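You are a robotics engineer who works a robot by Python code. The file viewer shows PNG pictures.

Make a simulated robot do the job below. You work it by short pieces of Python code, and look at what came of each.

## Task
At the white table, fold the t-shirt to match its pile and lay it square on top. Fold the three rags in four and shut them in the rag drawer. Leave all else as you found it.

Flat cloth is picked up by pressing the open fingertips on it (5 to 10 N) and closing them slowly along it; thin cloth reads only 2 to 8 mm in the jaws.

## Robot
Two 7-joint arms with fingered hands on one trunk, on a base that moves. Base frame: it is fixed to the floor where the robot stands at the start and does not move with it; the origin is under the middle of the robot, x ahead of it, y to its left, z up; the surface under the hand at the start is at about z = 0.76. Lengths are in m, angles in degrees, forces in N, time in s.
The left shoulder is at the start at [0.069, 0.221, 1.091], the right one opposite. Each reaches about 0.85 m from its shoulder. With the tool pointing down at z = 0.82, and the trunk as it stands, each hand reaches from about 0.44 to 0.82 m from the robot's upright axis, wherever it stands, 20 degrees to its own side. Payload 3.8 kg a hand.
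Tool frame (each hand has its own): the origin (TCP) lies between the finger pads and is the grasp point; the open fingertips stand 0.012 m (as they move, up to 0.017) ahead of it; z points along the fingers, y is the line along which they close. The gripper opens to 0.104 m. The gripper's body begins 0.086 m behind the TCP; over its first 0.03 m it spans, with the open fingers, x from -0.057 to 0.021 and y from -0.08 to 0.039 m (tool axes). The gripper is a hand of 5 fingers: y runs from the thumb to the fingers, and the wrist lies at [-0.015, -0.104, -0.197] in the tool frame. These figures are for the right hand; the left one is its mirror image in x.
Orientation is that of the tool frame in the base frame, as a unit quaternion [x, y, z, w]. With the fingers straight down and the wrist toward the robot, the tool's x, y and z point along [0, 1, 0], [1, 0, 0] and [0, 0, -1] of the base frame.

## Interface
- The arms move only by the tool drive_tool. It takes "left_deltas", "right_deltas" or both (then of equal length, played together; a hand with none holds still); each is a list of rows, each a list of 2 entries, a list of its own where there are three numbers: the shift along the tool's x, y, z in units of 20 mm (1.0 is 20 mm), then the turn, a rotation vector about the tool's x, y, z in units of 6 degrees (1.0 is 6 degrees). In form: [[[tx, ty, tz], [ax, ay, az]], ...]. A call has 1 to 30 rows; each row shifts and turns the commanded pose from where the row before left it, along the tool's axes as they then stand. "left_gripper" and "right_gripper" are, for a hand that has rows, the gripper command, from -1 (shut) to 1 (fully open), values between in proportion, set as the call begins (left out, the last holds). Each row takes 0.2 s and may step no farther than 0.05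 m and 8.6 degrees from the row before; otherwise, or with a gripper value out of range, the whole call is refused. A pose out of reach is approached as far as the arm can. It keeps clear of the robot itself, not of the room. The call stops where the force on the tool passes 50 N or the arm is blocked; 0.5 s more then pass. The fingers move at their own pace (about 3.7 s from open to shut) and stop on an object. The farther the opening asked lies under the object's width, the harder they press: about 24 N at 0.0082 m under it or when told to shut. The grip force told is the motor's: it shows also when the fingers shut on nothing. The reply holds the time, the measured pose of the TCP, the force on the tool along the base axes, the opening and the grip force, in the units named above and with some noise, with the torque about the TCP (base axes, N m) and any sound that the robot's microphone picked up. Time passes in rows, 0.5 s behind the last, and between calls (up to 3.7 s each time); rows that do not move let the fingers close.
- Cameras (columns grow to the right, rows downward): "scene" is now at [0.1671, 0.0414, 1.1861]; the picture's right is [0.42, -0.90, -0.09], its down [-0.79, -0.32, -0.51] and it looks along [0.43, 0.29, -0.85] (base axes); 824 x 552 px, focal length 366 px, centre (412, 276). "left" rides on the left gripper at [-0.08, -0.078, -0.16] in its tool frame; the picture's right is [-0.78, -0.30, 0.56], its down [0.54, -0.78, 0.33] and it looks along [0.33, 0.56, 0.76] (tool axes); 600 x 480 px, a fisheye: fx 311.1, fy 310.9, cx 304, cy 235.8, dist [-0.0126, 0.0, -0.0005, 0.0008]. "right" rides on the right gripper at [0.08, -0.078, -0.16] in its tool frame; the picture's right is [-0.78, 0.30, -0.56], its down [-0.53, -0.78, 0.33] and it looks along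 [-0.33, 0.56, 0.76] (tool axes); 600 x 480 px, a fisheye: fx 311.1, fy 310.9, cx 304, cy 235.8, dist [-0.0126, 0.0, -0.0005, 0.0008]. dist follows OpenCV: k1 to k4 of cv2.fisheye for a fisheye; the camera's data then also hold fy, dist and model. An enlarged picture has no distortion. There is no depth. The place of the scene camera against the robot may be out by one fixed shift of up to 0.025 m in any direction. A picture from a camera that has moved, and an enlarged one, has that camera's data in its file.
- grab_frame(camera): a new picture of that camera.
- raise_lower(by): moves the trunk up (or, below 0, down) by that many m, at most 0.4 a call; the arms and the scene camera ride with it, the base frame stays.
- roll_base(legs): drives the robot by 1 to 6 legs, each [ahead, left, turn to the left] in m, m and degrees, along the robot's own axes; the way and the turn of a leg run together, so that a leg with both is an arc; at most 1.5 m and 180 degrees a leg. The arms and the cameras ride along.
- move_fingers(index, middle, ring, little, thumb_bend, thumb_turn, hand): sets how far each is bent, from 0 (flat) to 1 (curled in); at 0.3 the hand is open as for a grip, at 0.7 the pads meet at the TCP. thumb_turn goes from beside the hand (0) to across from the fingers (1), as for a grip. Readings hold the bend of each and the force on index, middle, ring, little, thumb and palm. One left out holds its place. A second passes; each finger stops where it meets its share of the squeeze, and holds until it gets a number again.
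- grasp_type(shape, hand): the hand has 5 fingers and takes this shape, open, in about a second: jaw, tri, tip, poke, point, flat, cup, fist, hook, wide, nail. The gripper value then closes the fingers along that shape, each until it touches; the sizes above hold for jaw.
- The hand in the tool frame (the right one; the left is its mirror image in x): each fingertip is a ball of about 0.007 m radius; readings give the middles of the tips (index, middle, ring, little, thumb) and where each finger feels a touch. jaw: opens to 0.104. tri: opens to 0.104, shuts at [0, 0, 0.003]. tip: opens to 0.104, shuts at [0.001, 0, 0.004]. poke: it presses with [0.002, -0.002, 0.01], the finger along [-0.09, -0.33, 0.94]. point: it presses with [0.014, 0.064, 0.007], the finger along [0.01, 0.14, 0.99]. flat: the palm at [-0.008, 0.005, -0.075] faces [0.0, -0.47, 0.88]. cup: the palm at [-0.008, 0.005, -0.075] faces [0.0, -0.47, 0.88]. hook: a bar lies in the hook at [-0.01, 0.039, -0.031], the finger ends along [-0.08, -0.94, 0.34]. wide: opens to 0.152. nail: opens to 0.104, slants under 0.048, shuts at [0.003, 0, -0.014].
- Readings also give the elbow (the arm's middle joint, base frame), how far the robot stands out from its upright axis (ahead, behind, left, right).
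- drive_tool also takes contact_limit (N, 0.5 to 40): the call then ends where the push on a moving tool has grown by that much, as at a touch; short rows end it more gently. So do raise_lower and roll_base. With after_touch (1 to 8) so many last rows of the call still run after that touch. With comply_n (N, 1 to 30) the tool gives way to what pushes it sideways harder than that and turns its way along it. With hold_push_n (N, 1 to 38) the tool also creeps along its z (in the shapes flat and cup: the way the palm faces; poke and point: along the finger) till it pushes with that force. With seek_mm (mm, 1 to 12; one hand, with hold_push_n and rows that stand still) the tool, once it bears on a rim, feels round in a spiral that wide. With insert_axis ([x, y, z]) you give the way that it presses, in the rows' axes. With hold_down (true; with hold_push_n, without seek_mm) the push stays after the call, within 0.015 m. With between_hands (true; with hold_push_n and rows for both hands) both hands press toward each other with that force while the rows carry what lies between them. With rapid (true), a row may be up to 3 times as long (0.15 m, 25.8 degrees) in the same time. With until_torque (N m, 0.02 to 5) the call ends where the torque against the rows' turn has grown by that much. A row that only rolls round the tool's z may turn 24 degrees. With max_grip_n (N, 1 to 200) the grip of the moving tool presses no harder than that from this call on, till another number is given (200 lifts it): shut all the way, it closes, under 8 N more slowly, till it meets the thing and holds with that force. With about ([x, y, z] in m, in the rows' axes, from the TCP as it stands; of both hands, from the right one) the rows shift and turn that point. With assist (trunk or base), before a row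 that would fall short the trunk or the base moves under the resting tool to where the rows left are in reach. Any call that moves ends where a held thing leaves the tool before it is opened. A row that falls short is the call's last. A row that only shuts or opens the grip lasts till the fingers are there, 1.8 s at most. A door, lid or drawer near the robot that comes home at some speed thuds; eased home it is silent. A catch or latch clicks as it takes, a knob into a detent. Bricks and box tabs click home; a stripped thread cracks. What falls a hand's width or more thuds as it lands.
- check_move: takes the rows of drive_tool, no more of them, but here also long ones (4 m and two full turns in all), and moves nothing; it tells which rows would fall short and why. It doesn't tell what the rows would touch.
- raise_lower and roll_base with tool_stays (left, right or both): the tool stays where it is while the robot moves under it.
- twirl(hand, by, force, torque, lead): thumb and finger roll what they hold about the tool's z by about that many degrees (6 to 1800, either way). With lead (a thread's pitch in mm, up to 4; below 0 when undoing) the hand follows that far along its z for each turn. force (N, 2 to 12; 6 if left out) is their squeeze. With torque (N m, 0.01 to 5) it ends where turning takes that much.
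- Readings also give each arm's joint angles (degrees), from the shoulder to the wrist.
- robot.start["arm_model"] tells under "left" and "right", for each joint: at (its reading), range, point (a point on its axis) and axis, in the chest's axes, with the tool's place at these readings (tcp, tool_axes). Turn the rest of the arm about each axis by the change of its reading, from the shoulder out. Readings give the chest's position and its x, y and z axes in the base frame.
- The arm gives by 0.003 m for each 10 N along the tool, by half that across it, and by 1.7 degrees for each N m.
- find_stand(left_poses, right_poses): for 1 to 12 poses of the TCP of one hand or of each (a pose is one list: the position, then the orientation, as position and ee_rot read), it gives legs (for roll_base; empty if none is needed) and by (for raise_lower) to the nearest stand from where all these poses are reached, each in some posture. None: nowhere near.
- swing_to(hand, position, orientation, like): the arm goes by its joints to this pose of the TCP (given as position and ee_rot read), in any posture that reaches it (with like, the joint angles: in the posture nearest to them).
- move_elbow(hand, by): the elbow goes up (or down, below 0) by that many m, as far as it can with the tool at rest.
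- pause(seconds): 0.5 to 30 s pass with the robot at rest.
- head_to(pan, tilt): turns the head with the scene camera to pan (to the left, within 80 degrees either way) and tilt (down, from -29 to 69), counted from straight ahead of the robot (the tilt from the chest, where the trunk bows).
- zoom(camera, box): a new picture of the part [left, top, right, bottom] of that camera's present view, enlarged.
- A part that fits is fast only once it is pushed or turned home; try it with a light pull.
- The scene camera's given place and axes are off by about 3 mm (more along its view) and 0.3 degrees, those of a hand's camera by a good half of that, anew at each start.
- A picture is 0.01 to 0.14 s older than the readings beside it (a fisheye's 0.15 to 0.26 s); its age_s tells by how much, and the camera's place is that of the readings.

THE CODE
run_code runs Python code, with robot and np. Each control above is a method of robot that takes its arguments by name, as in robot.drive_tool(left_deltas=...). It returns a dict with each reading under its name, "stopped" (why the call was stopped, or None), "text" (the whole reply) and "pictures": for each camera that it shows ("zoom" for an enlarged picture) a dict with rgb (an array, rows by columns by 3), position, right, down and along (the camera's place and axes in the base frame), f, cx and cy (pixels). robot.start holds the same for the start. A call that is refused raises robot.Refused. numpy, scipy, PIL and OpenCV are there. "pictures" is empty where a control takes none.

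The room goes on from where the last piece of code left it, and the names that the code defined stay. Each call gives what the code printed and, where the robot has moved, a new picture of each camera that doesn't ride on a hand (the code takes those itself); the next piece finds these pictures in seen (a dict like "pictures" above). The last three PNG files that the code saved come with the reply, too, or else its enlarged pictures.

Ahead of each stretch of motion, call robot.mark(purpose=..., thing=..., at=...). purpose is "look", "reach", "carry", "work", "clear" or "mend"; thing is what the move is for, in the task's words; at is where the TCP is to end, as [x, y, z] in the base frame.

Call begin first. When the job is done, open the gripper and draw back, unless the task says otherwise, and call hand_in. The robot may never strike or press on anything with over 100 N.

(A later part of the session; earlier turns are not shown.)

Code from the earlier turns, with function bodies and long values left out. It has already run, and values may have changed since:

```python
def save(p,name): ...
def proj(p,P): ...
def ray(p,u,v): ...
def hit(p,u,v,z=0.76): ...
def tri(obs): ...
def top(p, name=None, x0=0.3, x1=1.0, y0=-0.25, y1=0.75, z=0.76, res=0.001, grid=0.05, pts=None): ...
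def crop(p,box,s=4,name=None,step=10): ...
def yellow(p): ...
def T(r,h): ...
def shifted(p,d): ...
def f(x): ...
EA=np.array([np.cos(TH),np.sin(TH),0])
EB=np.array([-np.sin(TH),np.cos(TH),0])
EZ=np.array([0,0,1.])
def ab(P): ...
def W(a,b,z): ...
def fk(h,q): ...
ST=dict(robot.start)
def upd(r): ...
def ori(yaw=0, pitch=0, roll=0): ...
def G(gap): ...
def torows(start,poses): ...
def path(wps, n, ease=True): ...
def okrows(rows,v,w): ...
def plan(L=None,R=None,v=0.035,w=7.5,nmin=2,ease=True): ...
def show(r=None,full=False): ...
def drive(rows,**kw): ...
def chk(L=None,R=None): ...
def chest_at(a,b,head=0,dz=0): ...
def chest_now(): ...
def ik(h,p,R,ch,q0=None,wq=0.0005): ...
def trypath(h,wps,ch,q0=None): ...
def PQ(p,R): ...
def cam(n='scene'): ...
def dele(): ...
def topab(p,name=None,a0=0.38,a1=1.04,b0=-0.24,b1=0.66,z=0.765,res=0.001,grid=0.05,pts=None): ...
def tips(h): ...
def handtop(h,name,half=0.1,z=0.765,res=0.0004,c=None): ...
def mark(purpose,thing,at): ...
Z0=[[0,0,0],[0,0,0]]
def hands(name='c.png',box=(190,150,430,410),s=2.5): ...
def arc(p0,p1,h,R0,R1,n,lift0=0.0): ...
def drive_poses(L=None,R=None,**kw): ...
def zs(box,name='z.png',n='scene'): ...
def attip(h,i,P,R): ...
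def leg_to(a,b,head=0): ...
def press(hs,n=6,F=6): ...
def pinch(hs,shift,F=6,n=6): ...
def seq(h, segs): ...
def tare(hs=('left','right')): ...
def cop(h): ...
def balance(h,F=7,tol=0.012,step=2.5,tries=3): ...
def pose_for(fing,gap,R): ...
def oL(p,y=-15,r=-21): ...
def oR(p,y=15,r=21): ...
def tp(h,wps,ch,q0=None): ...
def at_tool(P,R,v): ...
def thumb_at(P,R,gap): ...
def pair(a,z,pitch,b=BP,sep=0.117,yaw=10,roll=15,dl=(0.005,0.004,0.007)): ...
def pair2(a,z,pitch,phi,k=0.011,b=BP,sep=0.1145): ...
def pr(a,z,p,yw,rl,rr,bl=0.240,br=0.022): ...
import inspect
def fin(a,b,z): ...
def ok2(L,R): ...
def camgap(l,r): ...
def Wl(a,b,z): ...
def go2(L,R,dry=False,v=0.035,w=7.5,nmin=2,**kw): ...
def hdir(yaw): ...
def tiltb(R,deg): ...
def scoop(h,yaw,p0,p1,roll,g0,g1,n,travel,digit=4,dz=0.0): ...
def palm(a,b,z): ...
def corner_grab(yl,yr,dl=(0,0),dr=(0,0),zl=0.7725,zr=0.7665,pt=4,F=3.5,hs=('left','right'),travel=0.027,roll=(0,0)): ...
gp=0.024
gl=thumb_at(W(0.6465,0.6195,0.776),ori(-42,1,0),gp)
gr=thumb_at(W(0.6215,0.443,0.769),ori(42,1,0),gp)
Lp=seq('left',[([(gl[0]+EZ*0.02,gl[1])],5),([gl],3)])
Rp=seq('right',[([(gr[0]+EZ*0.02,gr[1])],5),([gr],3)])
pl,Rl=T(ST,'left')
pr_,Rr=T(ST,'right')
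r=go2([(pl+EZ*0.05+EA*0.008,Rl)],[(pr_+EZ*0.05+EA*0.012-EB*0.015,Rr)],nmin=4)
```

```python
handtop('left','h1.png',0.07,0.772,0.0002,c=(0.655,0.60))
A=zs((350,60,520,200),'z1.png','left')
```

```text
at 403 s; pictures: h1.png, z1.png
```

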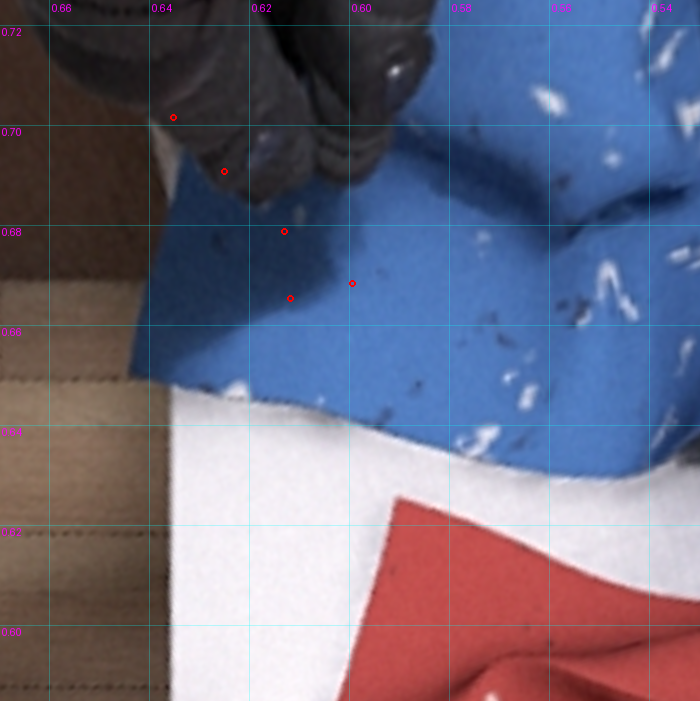

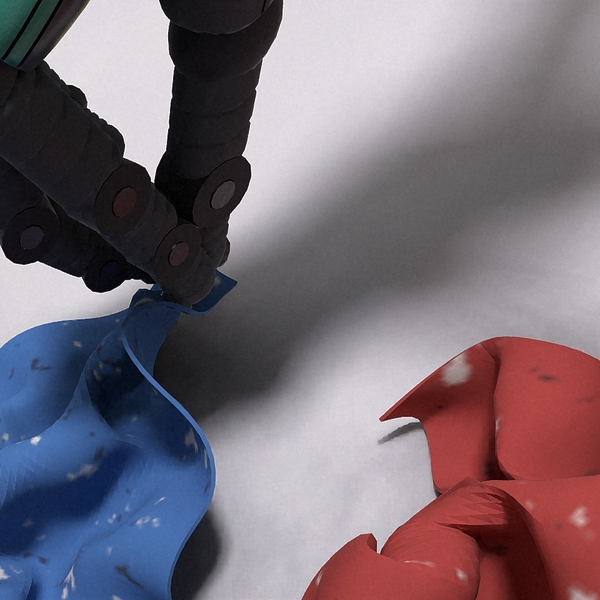

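```python
pr_,Rr=T(ST,'right')
r=go2(None,[(W(0.66,0.355,0.812),Rr)],v=0.025)
handtop('left','h1.png',0.07,0.772,0.0002,c=(0.655,0.59))
hands('c.png',(100,80,520,460),1.8)
```

```text
n 5 camgap 0.169 tcpgap 0.180 ok
left ab [0.669  0.6065 0.823 ] rot [-0.8 -0.5 42.2] F [0.8, -0.1, -0.1] gap 0.0 gf 2.6 ff [0.0, 0.0, 0.0, 0.0, 0.0, 0.1] q [35.4, 71.1, -25.2, 104.5, 87.8, -58.6, -24.0]
right ab [0.6597 0.3549 0.8112] rot [ -1.    0.5 -42.1] F [0.0, 0.5, -0.4] gap 0.0 gf 9.5 ff [0.0, 0.1, 0.0, 0.0, 0.0, 0.0] q [87.7, 27.9, -88.7, 103.5, 52.6, -57.0, 41.3]
t 406.9 base [0.1207, 0.3054, 4.7] chest [0.152, 0.3072, 1.1001]
at 408 s; pictures: scene, h1.png, c.png
```

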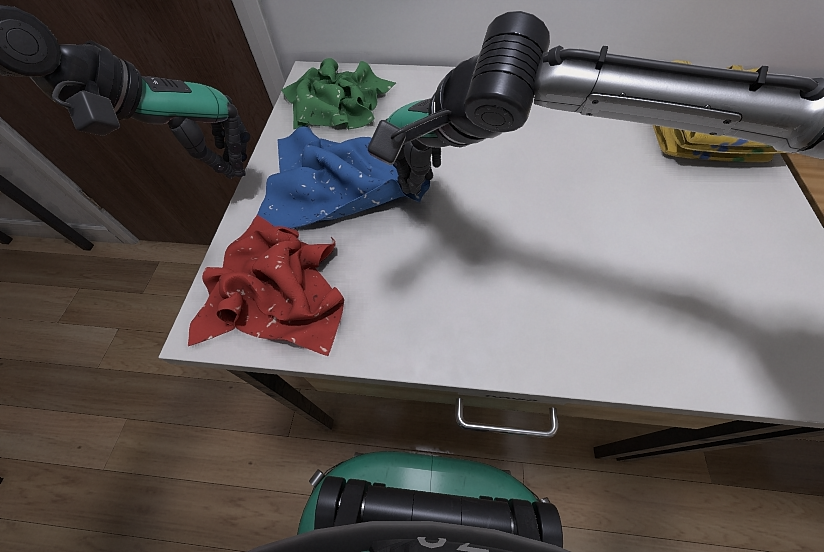

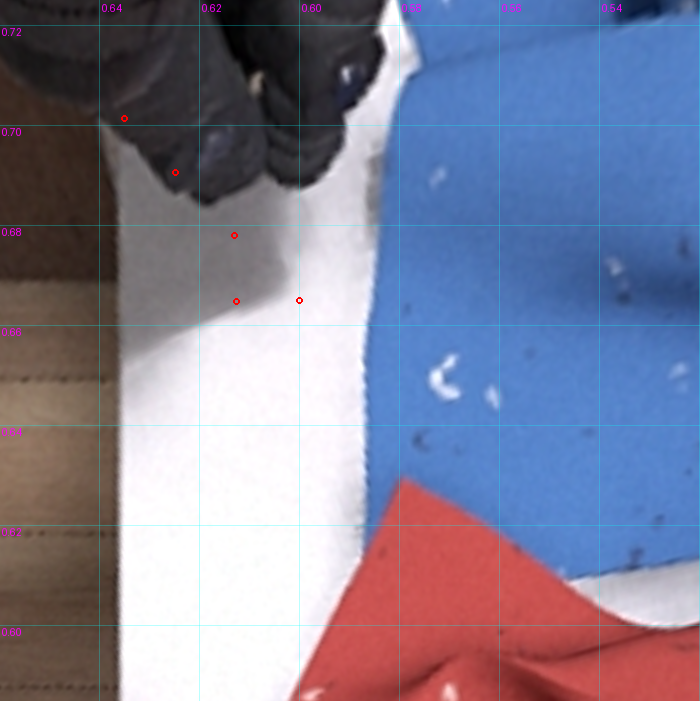

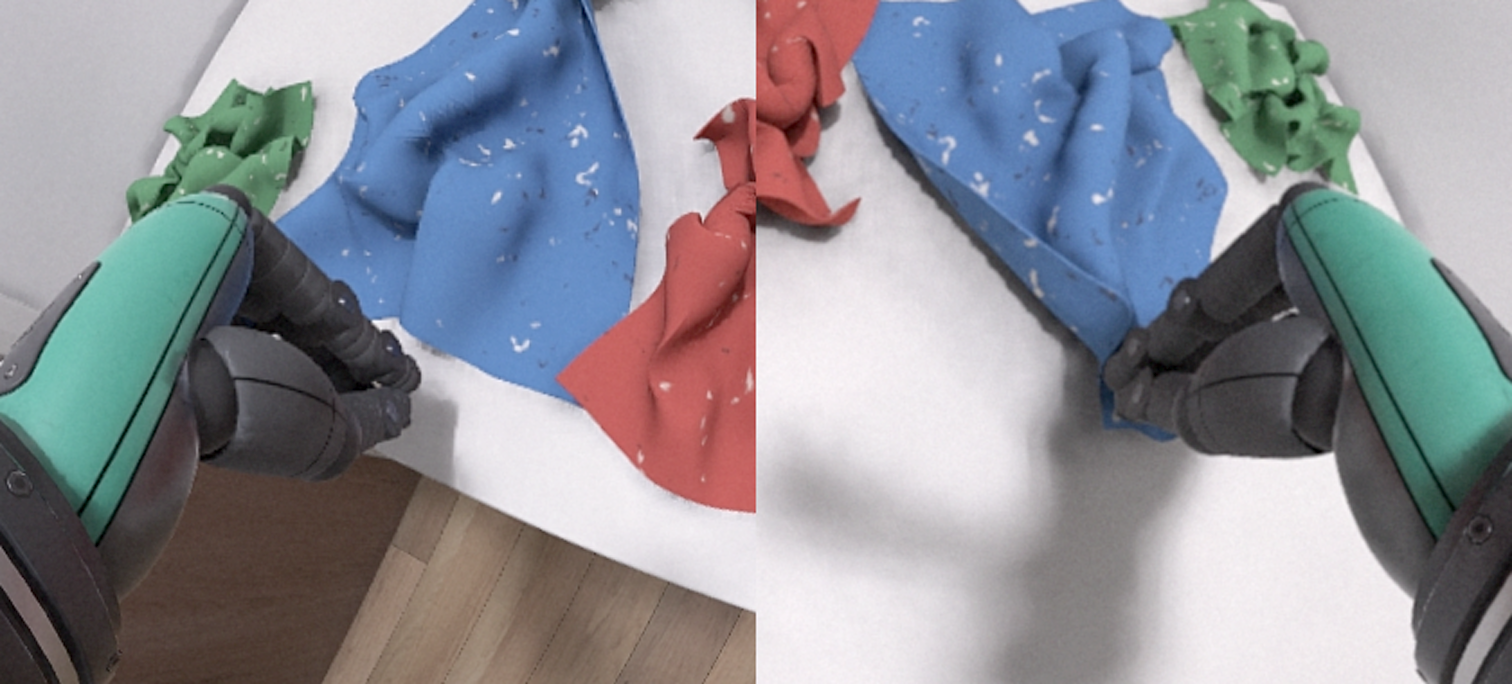

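```python
gp=0.028
mark('mend','blue rag',W(0.70,0.55,0.778))
gl=thumb_at(W(0.647,0.574,0.776),ori(-42,2.5,0),gp)
Lp=seq('left',[([(gl[0]+EZ*0.02,gl[1])],5),([gl],2)])
r=drive_poses(Lp,None,left_gripper=G(gp))
r=press(['left'],2,2.5); show(r)
pl,Rl=T(ST,'left'); pr_,Rr=T(ST,'right')
d=EA*0.042-EB*0.03
Lp=seq('left',[([(pl+d,Rl)],4),([(pl+d+EZ*0.018-EA*0.005,Rl)],1),([(pl+d+EZ*0.025-EA*0.02,Rl)],1)]); Rp=seq('right',[([(pr_+EA*0.015-EB*0.015,Rr)],4),([(pr_+EA*0.015-EB*0.015,Rr)],2)])
r=drive_poses(Lp,Rp); show(r)
handtop('left','h1.png',0.07,0.772,0.0002,c=(0.665,0.545))
hands('c.png',(100,80,520,460),1.8)
```

```text
left ab [0.6624 0.5603 0.7785] rot [-2.4 -0.7 42.2] F [0.8, 0.1, 2.3] gap 0.0285 gf 0.2 ff [0.1, 0.0, 0.1, 0.0, 0.0, 0.0] q [32.0, 66.9, -29.0, 108.3, 78.4, -52.2, -18.0]
right ab [0.6599 0.3549 0.8111] rot [ -0.9   0.4 -41.9] F [0.0, 0.5, -0.5] gap 0.0 gf 10.2 ff [0.1, 0.1, 0.1, 0.0, 0.0, 0.0] q [87.8, 27.8, -88.8, 103.4, 52.6, -57.1, 41.3]
t 411.1 base [0.1207, 0.3054, 4.7] chest [0.1519, 0.3072, 1.1001]
left ab [0.6845 0.5302 0.8021] rot [-2.3 -0.8 42.1] F [0.4, -0.1, -0.2] gap 0.0266 gf 0.1 ff [0.0, 0.0, 0.0, 0.0, 0.0, 0.1] q [40.1, 60.0, -31.2, 107.0, 73.4, -59.3, -13.5]
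right ab [0.6751 0.3402 0.8117] rot [ -0.9   0.4 -41.9] F [-0.4, 0.1, -0.4] gap 0.0 gf 10.1 ff [0.1, 0.0, 0.0, 0.0, 0.1, 0.0] q [89.0, 29.5, -89.3, 101.9, 55.4, -55.0, 38.3]
t 412.8 base [0.1206, 0.3054, 4.7] chest [0.1524, 0.3074, 1.0991]
at 413 s; pictures: scene, h1.png, c.png
```

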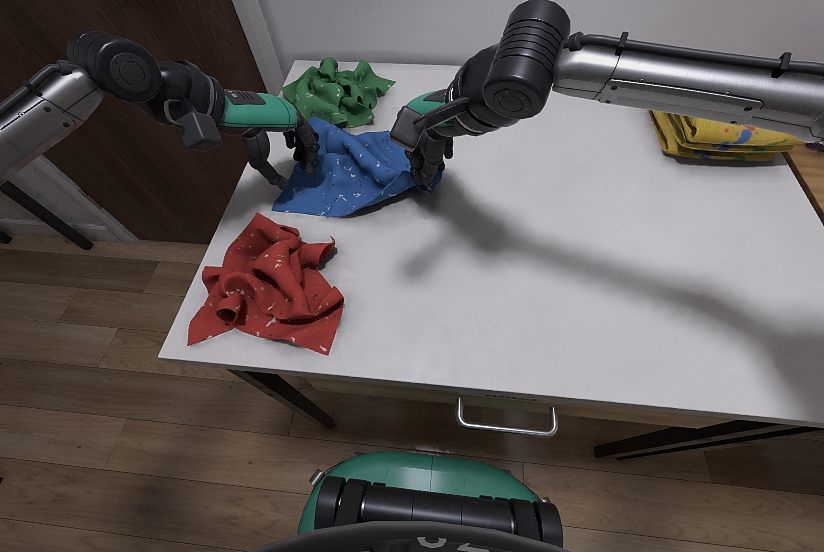

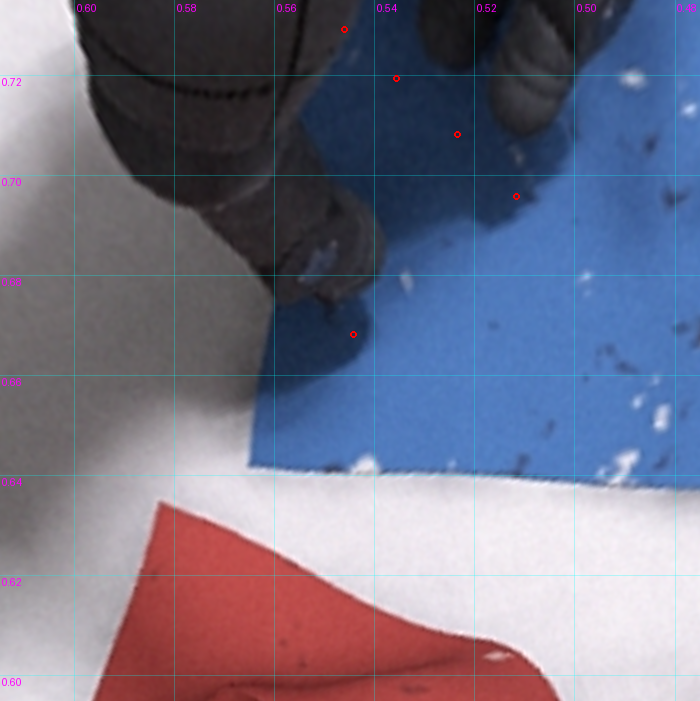

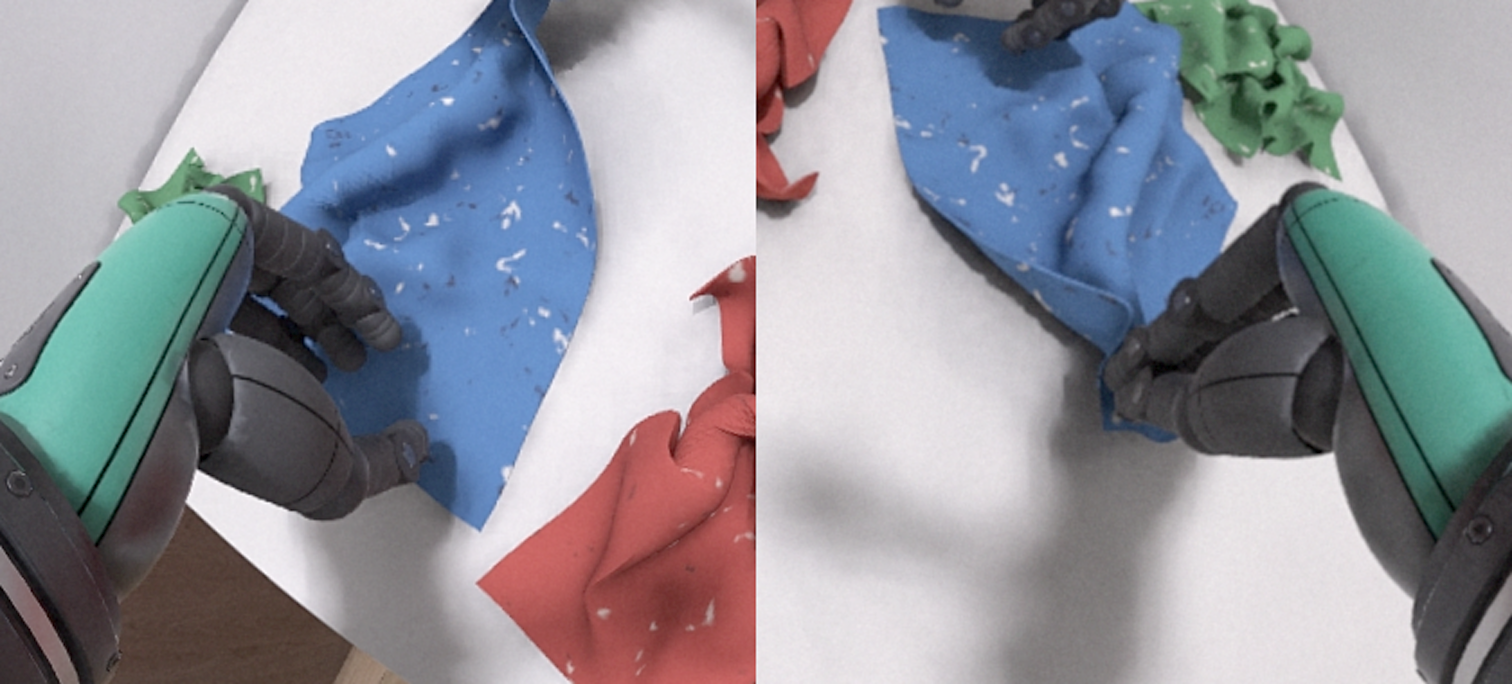

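```python
gp=0.027
gl=thumb_at(W(0.652,0.554,0.776),ori(-47,2.3,0),gp)
Lp=seq('left',[([(gl[0]+EZ*0.012,gl[1]),gl],4)])
r=drive_poses(Lp,None)
r=press(['left'],3,8); show(r); print(np.round([ab(t) for t in tips('left')],4).tolist())
r=drive({'left_deltas':[Z0]*7},hold_push_n=8,max_grip_n=10,left_gripper=-1); show(r)
A=zs((230,220,400,390),'z0.png','left')
pl,Rl=T(ST,'left')
r=go2([(pl+EZ*0.04+EA*0.004,Rl)],None,nmin=3)
hands('c.png',(100,80,520,460),1.8)
```

```text
left ab [0.6663 0.539  0.7777] rot [-2.5 -0.4 46.7] F [-0.1, 0.5, 7.1] gap 0.0274 gf 0.1 ff [0.1, 0.0, 0.0, 0.0, 0.1, 0.1] q [35.0, 62.6, -30.4, 107.1, 77.8, -55.6, -21.6]
right ab [0.6744 0.3398 0.812 ] rot [ -1.1   0.4 -41.9] F [-0.1, 0.5, -0.5] gap 0.0 gf 10.0 ff [0.1, 0.0, 0.0, 0.0, 0.0, 0.0] q [89.0, 29.5, -89.3, 101.8, 55.4, -55.0, 38.3]
t 414.7 base [0.1206, 0.3054, 4.7] chest [0.1512, 0.3071, 1.0993]
[[0.676, 0.5197, 0.7748], [0.6893, 0.5305, 0.7742], [0.7014, 0.5417, 0.7786], [0.7119, 0.5513, 0.7906], [0.651, 0.5543, 0.7737]]
left ab [0.6667 0.5388 0.777 ] rot [-2.8 -0.6 46.7] F [0.1, 0.6, 7.7] gap 0.0 gf 9.4 ff [0.0, 0.0, 0.1, 0.1, 0.0, 0.0] q [34.8, 62.6, -30.3, 107.1, 77.9, -55.3, -21.7]
right ab [0.6745 0.3399 0.8118] rot [ -1.1   0.4 -41.9] F [-0.1, 0.4, -0.4] gap 0.0 gf 9.8 ff [0.0, 0.0, 0.0, 0.1, 0.1, 0.0] q [89.0, 29.5, -89.3, 101.9, 55.4, -55.0, 38.3]
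t 417.7 base [0.1207, 0.3054, 4.7] chest [0.1516, 0.3072, 1.0991]
n 3 camgap 0.200 tcpgap 0.199 ok
left ab [0.6707 0.5389 0.8128] rot [-2.4 -0.7 46.7] F [0.7, -0.1, 0.0] gap 0.0 gf 2.7 ff [0.1, 0.0, 0.0, 0.0, 0.0, 0.1] q [38.5, 63.2, -28.9, 108.4, 79.6, -60.0, -19.7]
right ab [0.6752 0.3399 0.8116] rot [ -0.9   0.4 -42. ] F [0.1, 0.4, -0.4] gap 0.0 gf 10.2 ff [0.0, 0.0, 0.1, 0.0, 0.0, 0.0] q [89.0, 29.5, -89.3, 101.9, 55.4, -55.0, 38.3]
t 418.8 base [0.1207, 0.3054, 4.7] chest [0.1525, 0.3074, 1.0991]
at 419 s; pictures: scene, z0.png, c.png
```

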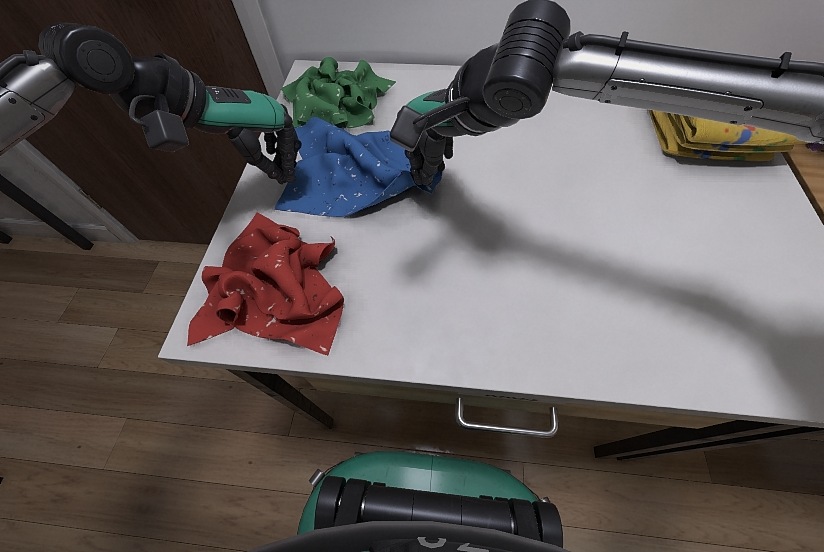

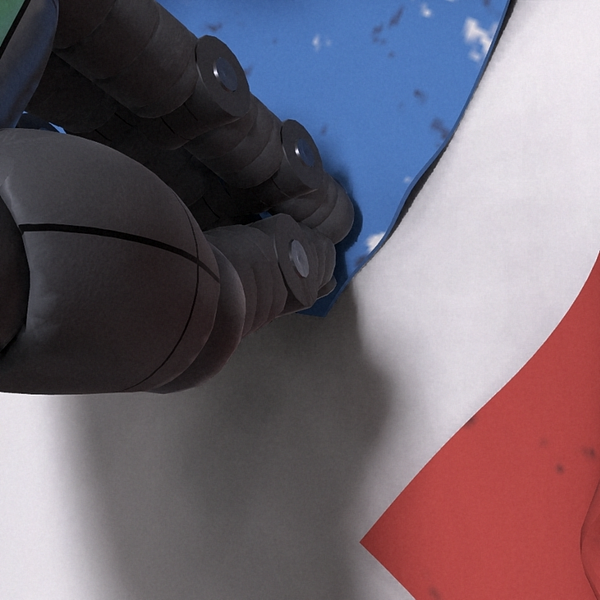

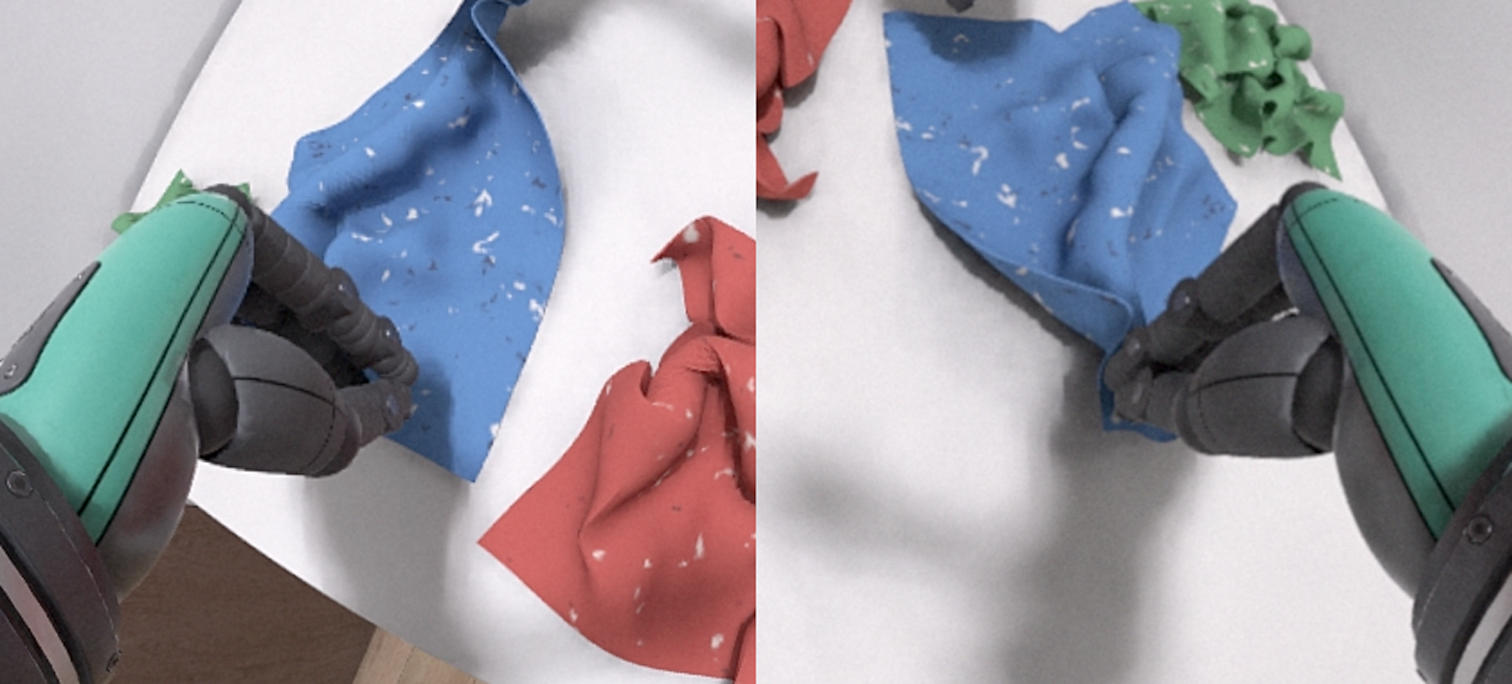

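```python
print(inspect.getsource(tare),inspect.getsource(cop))
handtop('left','h1.png',0.07,0.772,0.0002,c=(0.665,0.545))
```

```text
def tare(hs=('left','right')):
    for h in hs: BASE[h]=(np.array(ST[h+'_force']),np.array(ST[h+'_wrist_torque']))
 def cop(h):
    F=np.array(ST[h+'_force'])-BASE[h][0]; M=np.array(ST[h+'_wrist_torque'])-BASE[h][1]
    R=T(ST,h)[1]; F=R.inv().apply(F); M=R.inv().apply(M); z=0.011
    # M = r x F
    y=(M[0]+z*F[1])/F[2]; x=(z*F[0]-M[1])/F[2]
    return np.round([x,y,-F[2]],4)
at 421 s; pictures: h1.png
```

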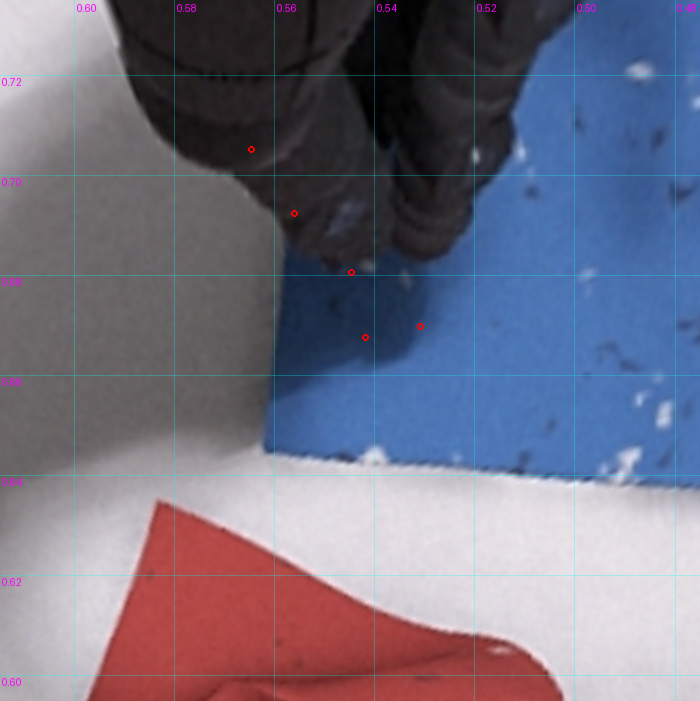

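```python
gp=0.046
gl=thumb_at(W(0.653,0.553,0.7765),ori(-48,1.4,0),gp)
Lp=seq('left',[([(gl[0]+EZ*0.014,gl[1])],7),([(gl[0]+EZ*0.004,gl[1])],2)])
r=drive_poses(Lp,None,left_gripper=G(gp)); tare()
r=press(['left'],4,7); show(r); print(np.round([ab(t) for t in tips('left')],4).tolist()); print(cop('left'))
A=zs((230,220,400,390),'z0.png','left')
```

```text
left ab [0.6734 0.5305 0.7776] rot [-1.2 -0.8 48.2] F [-0.3, 0.9, 6.5] gap 0.0464 gf 0.0 ff [0.0, 0.1, 0.0, 0.0, 0.0, 0.0] q [38.2, 59.3, -31.8, 104.7, 77.2, -59.1, -22.7]
right ab [0.6745 0.3401 0.8117] rot [ -0.9   0.4 -42. ] F [0.1, 0.4, -0.5] gap 0.0 gf 9.9 ff [0.0, 0.0, 0.0, 0.1, 0.0, 0.1] q [89.0, 29.5, -89.3, 101.8, 55.4, -55.0, 38.3]
t 426.5 base [0.1207, 0.3054, 4.7] chest [0.1516, 0.3071, 1.099]
[[0.6888, 0.5042, 0.7743], [0.7019, 0.5147, 0.7744], [0.7142, 0.5267, 0.7777], [0.726, 0.5352, 0.7905], [0.6521, 0.5543, 0.7739]]
[-1.4000e-03 -4.0200e-02  6.4267e+00]
at 427 s; pictures: scene, z0.png
```

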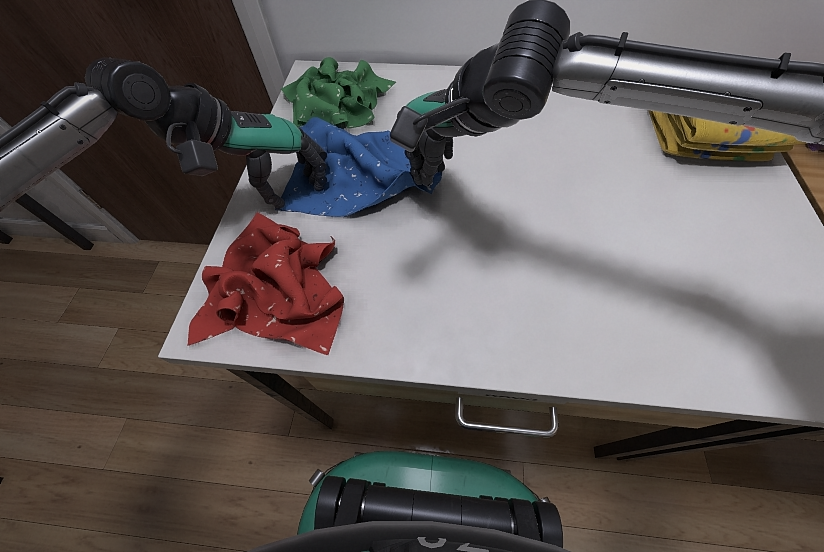

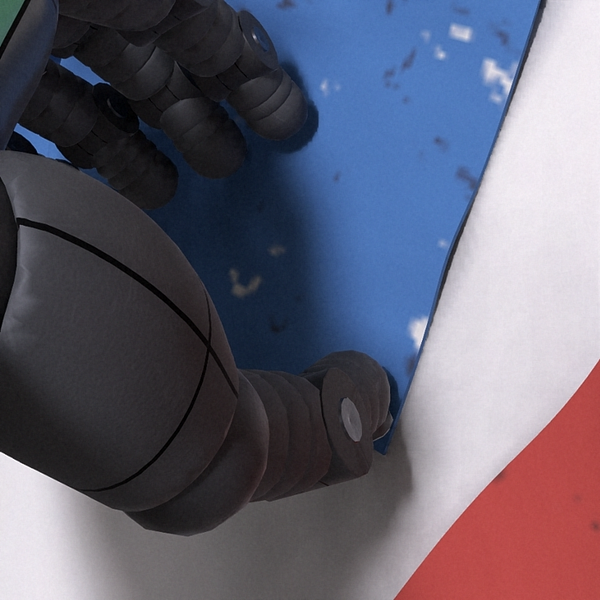

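```python
th=tips('left')[4]
Lp=seq('left',[([attip('left',4,th,ori(-48,-0.8,0))],2)])
r=drive_poses(Lp+[Lp[-1]]*2,None,hold_push_n=7); show(r); print(np.round([ab(t) for t in tips('left')],4).tolist()); print(cop('left'))
A=zs((230,220,400,390),'z0.png','left')
```

```text
left ab [0.6733 0.5299 0.7772] rot [ 0.3  0.  48.1] F [0.8, 1.2, 5.7] gap 0.045 gf 0.0 ff [0.1, 0.0, 0.0, 0.1, 0.1, 0.0] q [39.7, 58.5, -32.7, 104.4, 75.8, -61.2, -21.4]
right ab [0.6745 0.3401 0.8119] rot [ -0.9   0.4 -42. ] F [0.0, 0.4, -0.5] gap 0.0 gf 10.3 ff [0.0, 0.1, 0.1, 0.0, 0.0, 0.0] q [89.0, 29.5, -89.3, 101.9, 55.4, -55.0, 38.3]
t 427.9 base [0.1207, 0.3054, 4.7] chest [0.1518, 0.3071, 1.0989]
[[0.6888, 0.5038, 0.773], [0.7018, 0.5142, 0.7731], [0.7141, 0.5263, 0.7765], [0.7262, 0.5344, 0.7892], [0.6539, 0.5525, 0.7746]]
[-0.0149  0.0322  5.5998]
at 428 s; pictures: scene, z0.png
```

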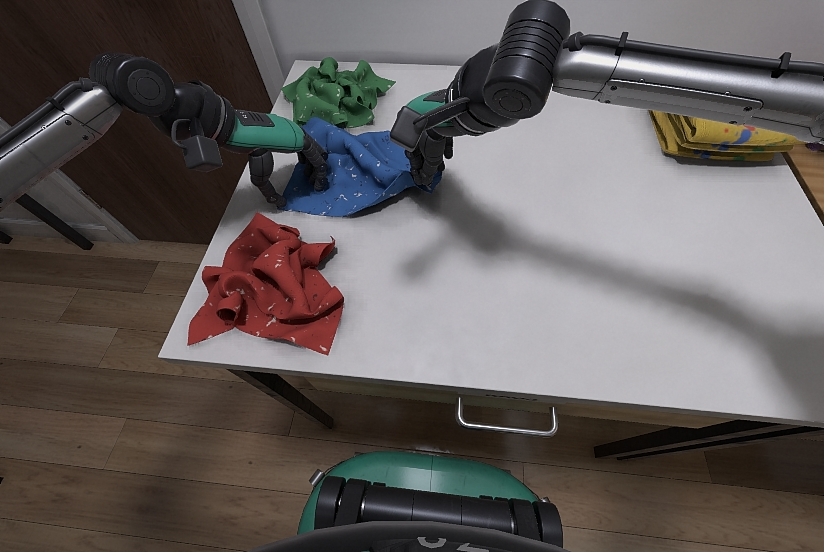

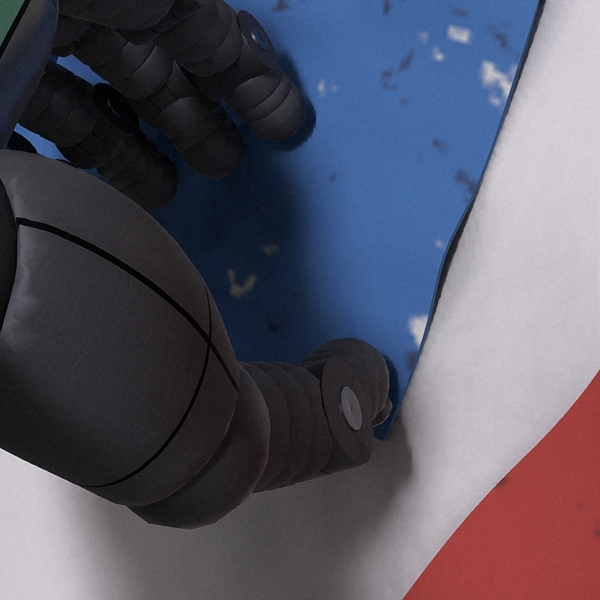

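```python
pl,Rl=T(ST,'left')
Lp=seq('left',[([(pl+hdir(-48)*0.002,ori(-48,0.3,0))],1),([(pl+hdir(-48)*0.018,ori(-48,0.3,0))],7)])
r=drive_poses(Lp+[Lp[-1]]*2,None,hold_push_n=7,max_grip_n=10,left_gripper=-1); show(r); print(cop('left'))
A=zs((230,220,400,390),'z0.png','left')
pl,Rl=T(ST,'left')
r=go2([(pl+EZ*0.04,Rl)],None,nmin=3)
hands('c.png',(100,20,520,460),1.8)
```

```text
left ab [0.6863 0.5163 0.7776] rot [-0.2  0.2 48.1] F [-0.9, 0.3, 5.3] gap 0.0 gf 9.9 ff [0.1, 0.0, 0.0, 0.1, 0.2, 0.0] q [42.2, 55.1, -34.2, 102.5, 73.4, -62.2, -20.7]
right ab [0.6744 0.3401 0.812 ] rot [ -1.    0.5 -42. ] F [0.0, 0.4, -0.6] gap 0.0 gf 10.4 ff [0.0, 0.0, 0.0, 0.0, 0.0, 0.1] q [89.0, 29.5, -89.3, 101.9, 55.4, -55.0, 38.3]
t 430.4 base [0.1207, 0.3054, 4.7] chest [0.1516, 0.307, 1.0989]
[ 1.5000e-03 -1.1200e-02  5.2037e+00]
n 3 camgap 0.176 tcpgap 0.177 ok
left ab [0.6854 0.5165 0.8135] rot [ 0.  0. 48.] F [0.5, -0.1, -0.3] gap 0.0 gf 9.8 ff [0.0, 0.0, 0.0, 0.1, 0.0, 0.0] q [45.0, 56.2, -32.6, 104.8, 75.2, -66.3, -18.3]
right ab [0.675  0.3402 0.8119] rot [ -0.9   0.4 -41.9] F [0.1, 0.4, -0.6] gap 0.0 gf 10.7 ff [0.0, 0.0, 0.0, 0.0, 0.0, 0.0] q [89.1, 29.5, -89.3, 101.9, 55.4, -55.0, 38.3]
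t 431.8 base [0.1207, 0.3054, 4.7] chest [0.1525, 0.3075, 1.0992]
at 432 s; pictures: scene, z0.png, c.png
```

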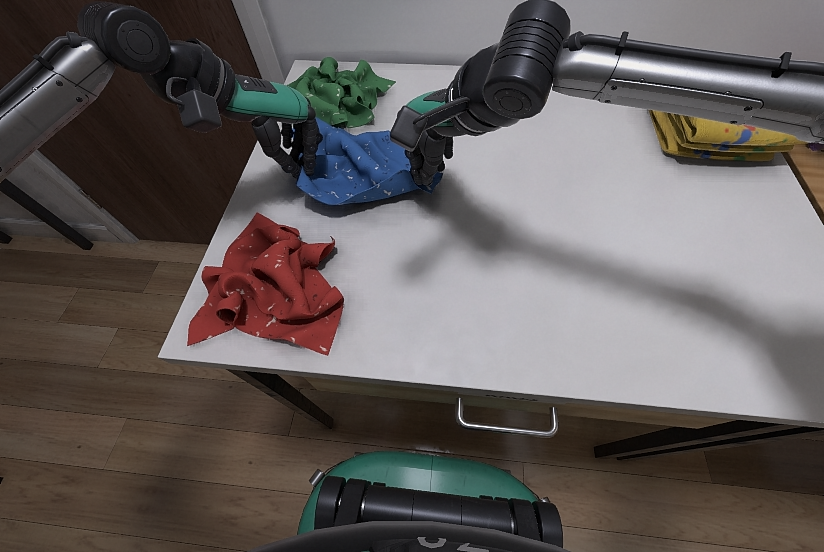

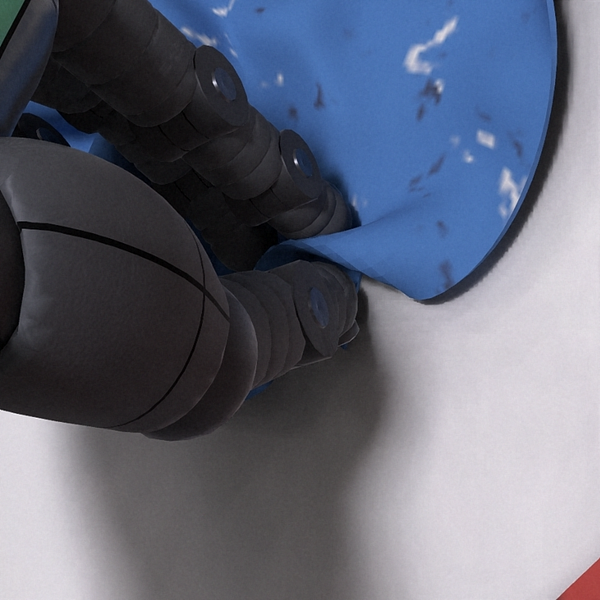

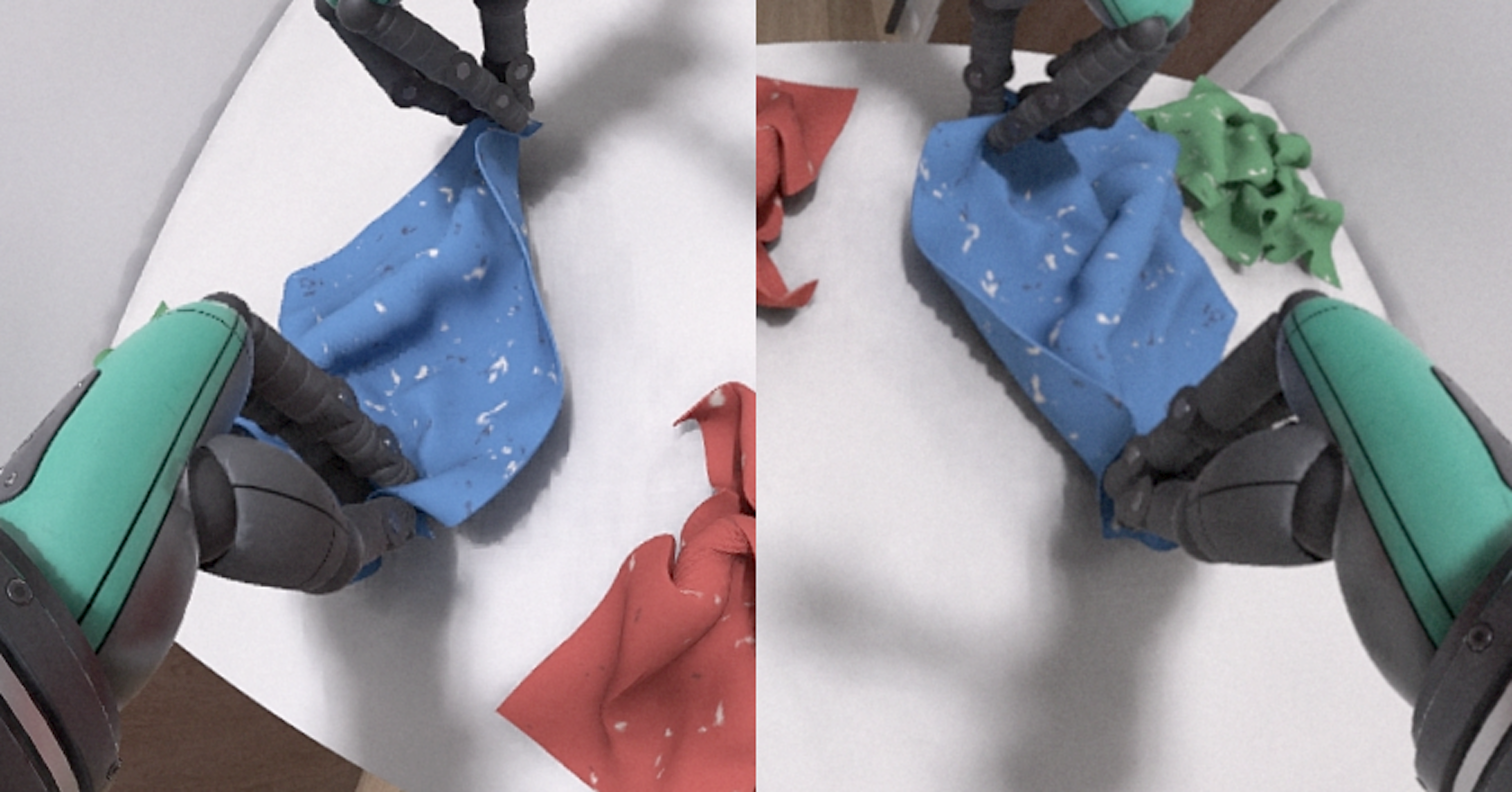

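```python
mark('work','blue rag',W(0.58,0.20,1.03))
L=[(W(0.69,0.485,0.92),ori(-46,5,0)),(W(0.66,0.43,1.01),ori(-44,12,0)),(W(0.60,0.385,1.04),ori(-42,15,0))]
R=[(W(0.685,0.295,0.915),ori(42,5,0)),(W(0.655,0.238,1.003),ori(42,12,0)),(W(0.595,0.19,1.033),ori(42,15,0))]
r=go2(L,R,v=0.03)
hands('c.png',(0,0,600,480),1.3)
```

```text
n 14 camgap 0.179 tcpgap 0.179 ok
left ab [0.5993 0.3848 1.0401] rot [-14.   -5.4  41.9] F [0.2, 0.0, -0.3] gap 0.0 gf 9.9 ff [0.0, 0.0, 0.0, 0.0, 0.0, 0.0] q [65.5, 49.9, -27.0, 133.2, 71.7, -82.6, 23.1]
right ab [0.595  0.1898 1.0326] rot [-14.3   5.4 -41.7] F [-0.1, 0.9, -0.8] gap 0.0 gf 10.2 ff [0.0, 0.0, 0.1, 0.1, 0.0, 0.0] q [101.3, 71.5, -67.6, 134.9, 83.9, -57.8, 27.0]
t 435.2 base [0.1207, 0.3054, 4.7] chest [0.1522, 0.3073, 1.0995]
at 435 s; pictures: scene, c.png
```

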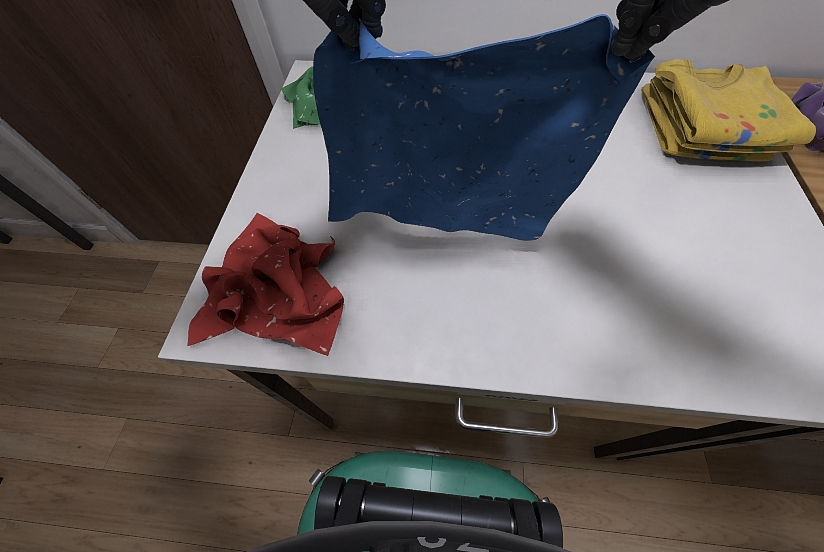

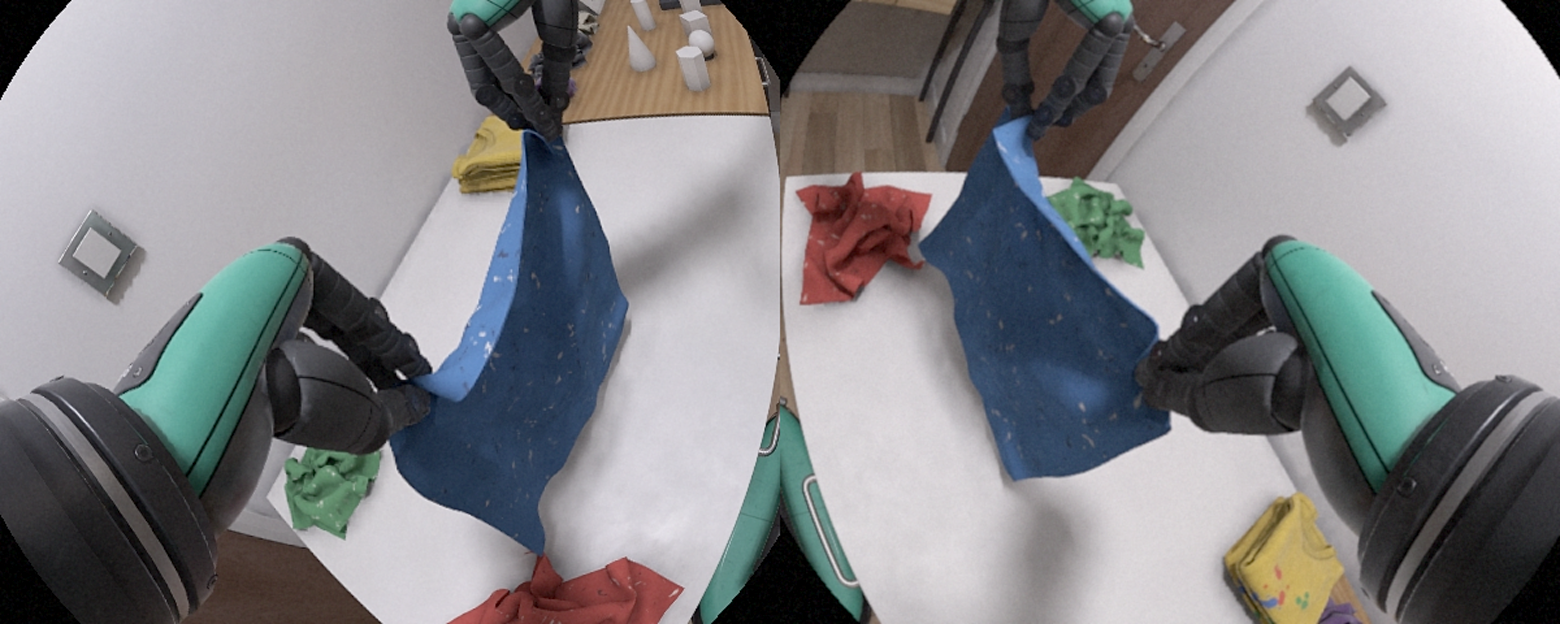

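```python
S=cam('scene'); A=cam('left'); B=cam('right')
for o in ([(S,329,221),(A,544/1.3,553/1.3),(B,140/1.3,240/1.3)],[(S,540,239),(A,628/1.3,303/1.3),(B,237/1.3,479/1.3)],[(S,654,54),(B,390/1.3,428/1.3)],[(S,360,57),(A,460/1.3,401/1.3),(B,213/1.3,130/1.3)]):
    X,res=tri(o); print(np.round(ab(X),4),res)
zs((290,0,680,260),'z1.png','scene')
```

```text
[0.5722 0.4479 0.8296] [0.0047 0.0061 0.0034]
[0.5972 0.1881 0.797 ] [0.0008 0.0006 0.0011]
[0.5933 0.1708 1.0241] [0.0027 0.0027]
[0.5743 0.3808 1.0248] [0.0025 0.0029 0.0053]
at 437 s; pictures: z1.png
```

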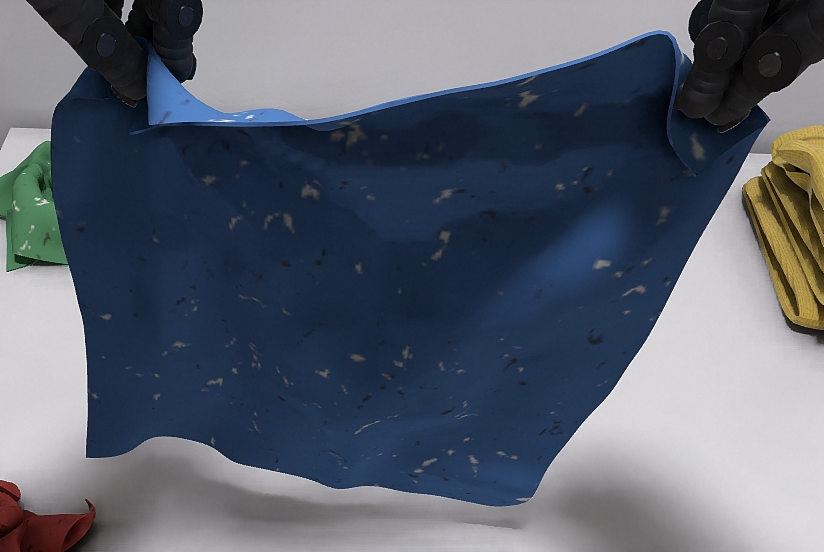

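```python
r=upd(robot.roll_base(legs=[leg_to(-0.025,0.262,0)])); show(r)
BL,BR=0.355,0.157
def pp(a,z,pt,dz=-0.022,da=0.0,bl=None,br=None,yl=-44,yr=42):
    return (W(a+0.005+da,BL if bl is None else bl,z+0.007+dz),ori(yl,pt,0)),(W(a,BR if br is None else br,z),ori(yr,pt,0))
wp=[pp(0.39,1.015,6),pp(0.385,0.975,3),pp(0.44,0.962,3),pp(0.52,0.935,3),pp(0.585,0.885,3)]
r=go2([w[0] for w in wp],[w[1] for w in wp],v=0.025)
hands('c.png',(0,0,600,480),1.3)
S=zs((280,130,620,400),'z1.png','scene')
```

```text
left ab [0.4295 0.355  1.0397] rot [-14.   -5.3  41.7] F [0.3, 0.1, -0.2] gap 0.0 gf 9.7 ff [0.1, 0.0, 0.0, 0.0, 0.1, 0.0] q [65.5, 49.8, -27.0, 133.1, 71.8, -82.5, 23.0]
right ab [0.425  0.1597 1.032 ] rot [-14.5   5.4 -42. ] F [-0.2, 1.0, -0.4] gap 0.0 gf 9.8 ff [0.0, 0.0, 0.1, 0.0, 0.0, 0.0] q [101.2, 71.8, -67.6, 135.1, 83.7, -57.6, 26.9]
t 438.6 base [-0.046, 0.2608, 5.2] chest [-0.0145, 0.2613, 1.0993]
n 20 camgap 0.199 tcpgap 0.196 ok
left ab [0.5897 0.3551 0.8695] rot [-2.7 -1.4 44.2] F [0.5, -0.1, 0.0] gap 0.0 gf 10.2 ff [0.0, 0.0, 0.0, 0.0, 0.0, 0.0] q [65.4, 33.4, -44.3, 91.9, 61.6, -71.5, -4.0]
right ab [0.5842 0.1566 0.8848] rot [ -2.9   1.2 -42.2] F [-0.2, 0.8, -0.2] gap 0.0 gf 10.1 ff [0.0, 0.0, 0.1, 0.0, 0.1, 0.0] q [91.1, 46.9, -78.5, 95.1, 79.0, -54.3, 6.3]
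t 443.3 base [-0.0459, 0.2608, 5.2] chest [-0.0148, 0.2611, 1.0996]
at 444 s; pictures: scene, c.png, z1.png
```

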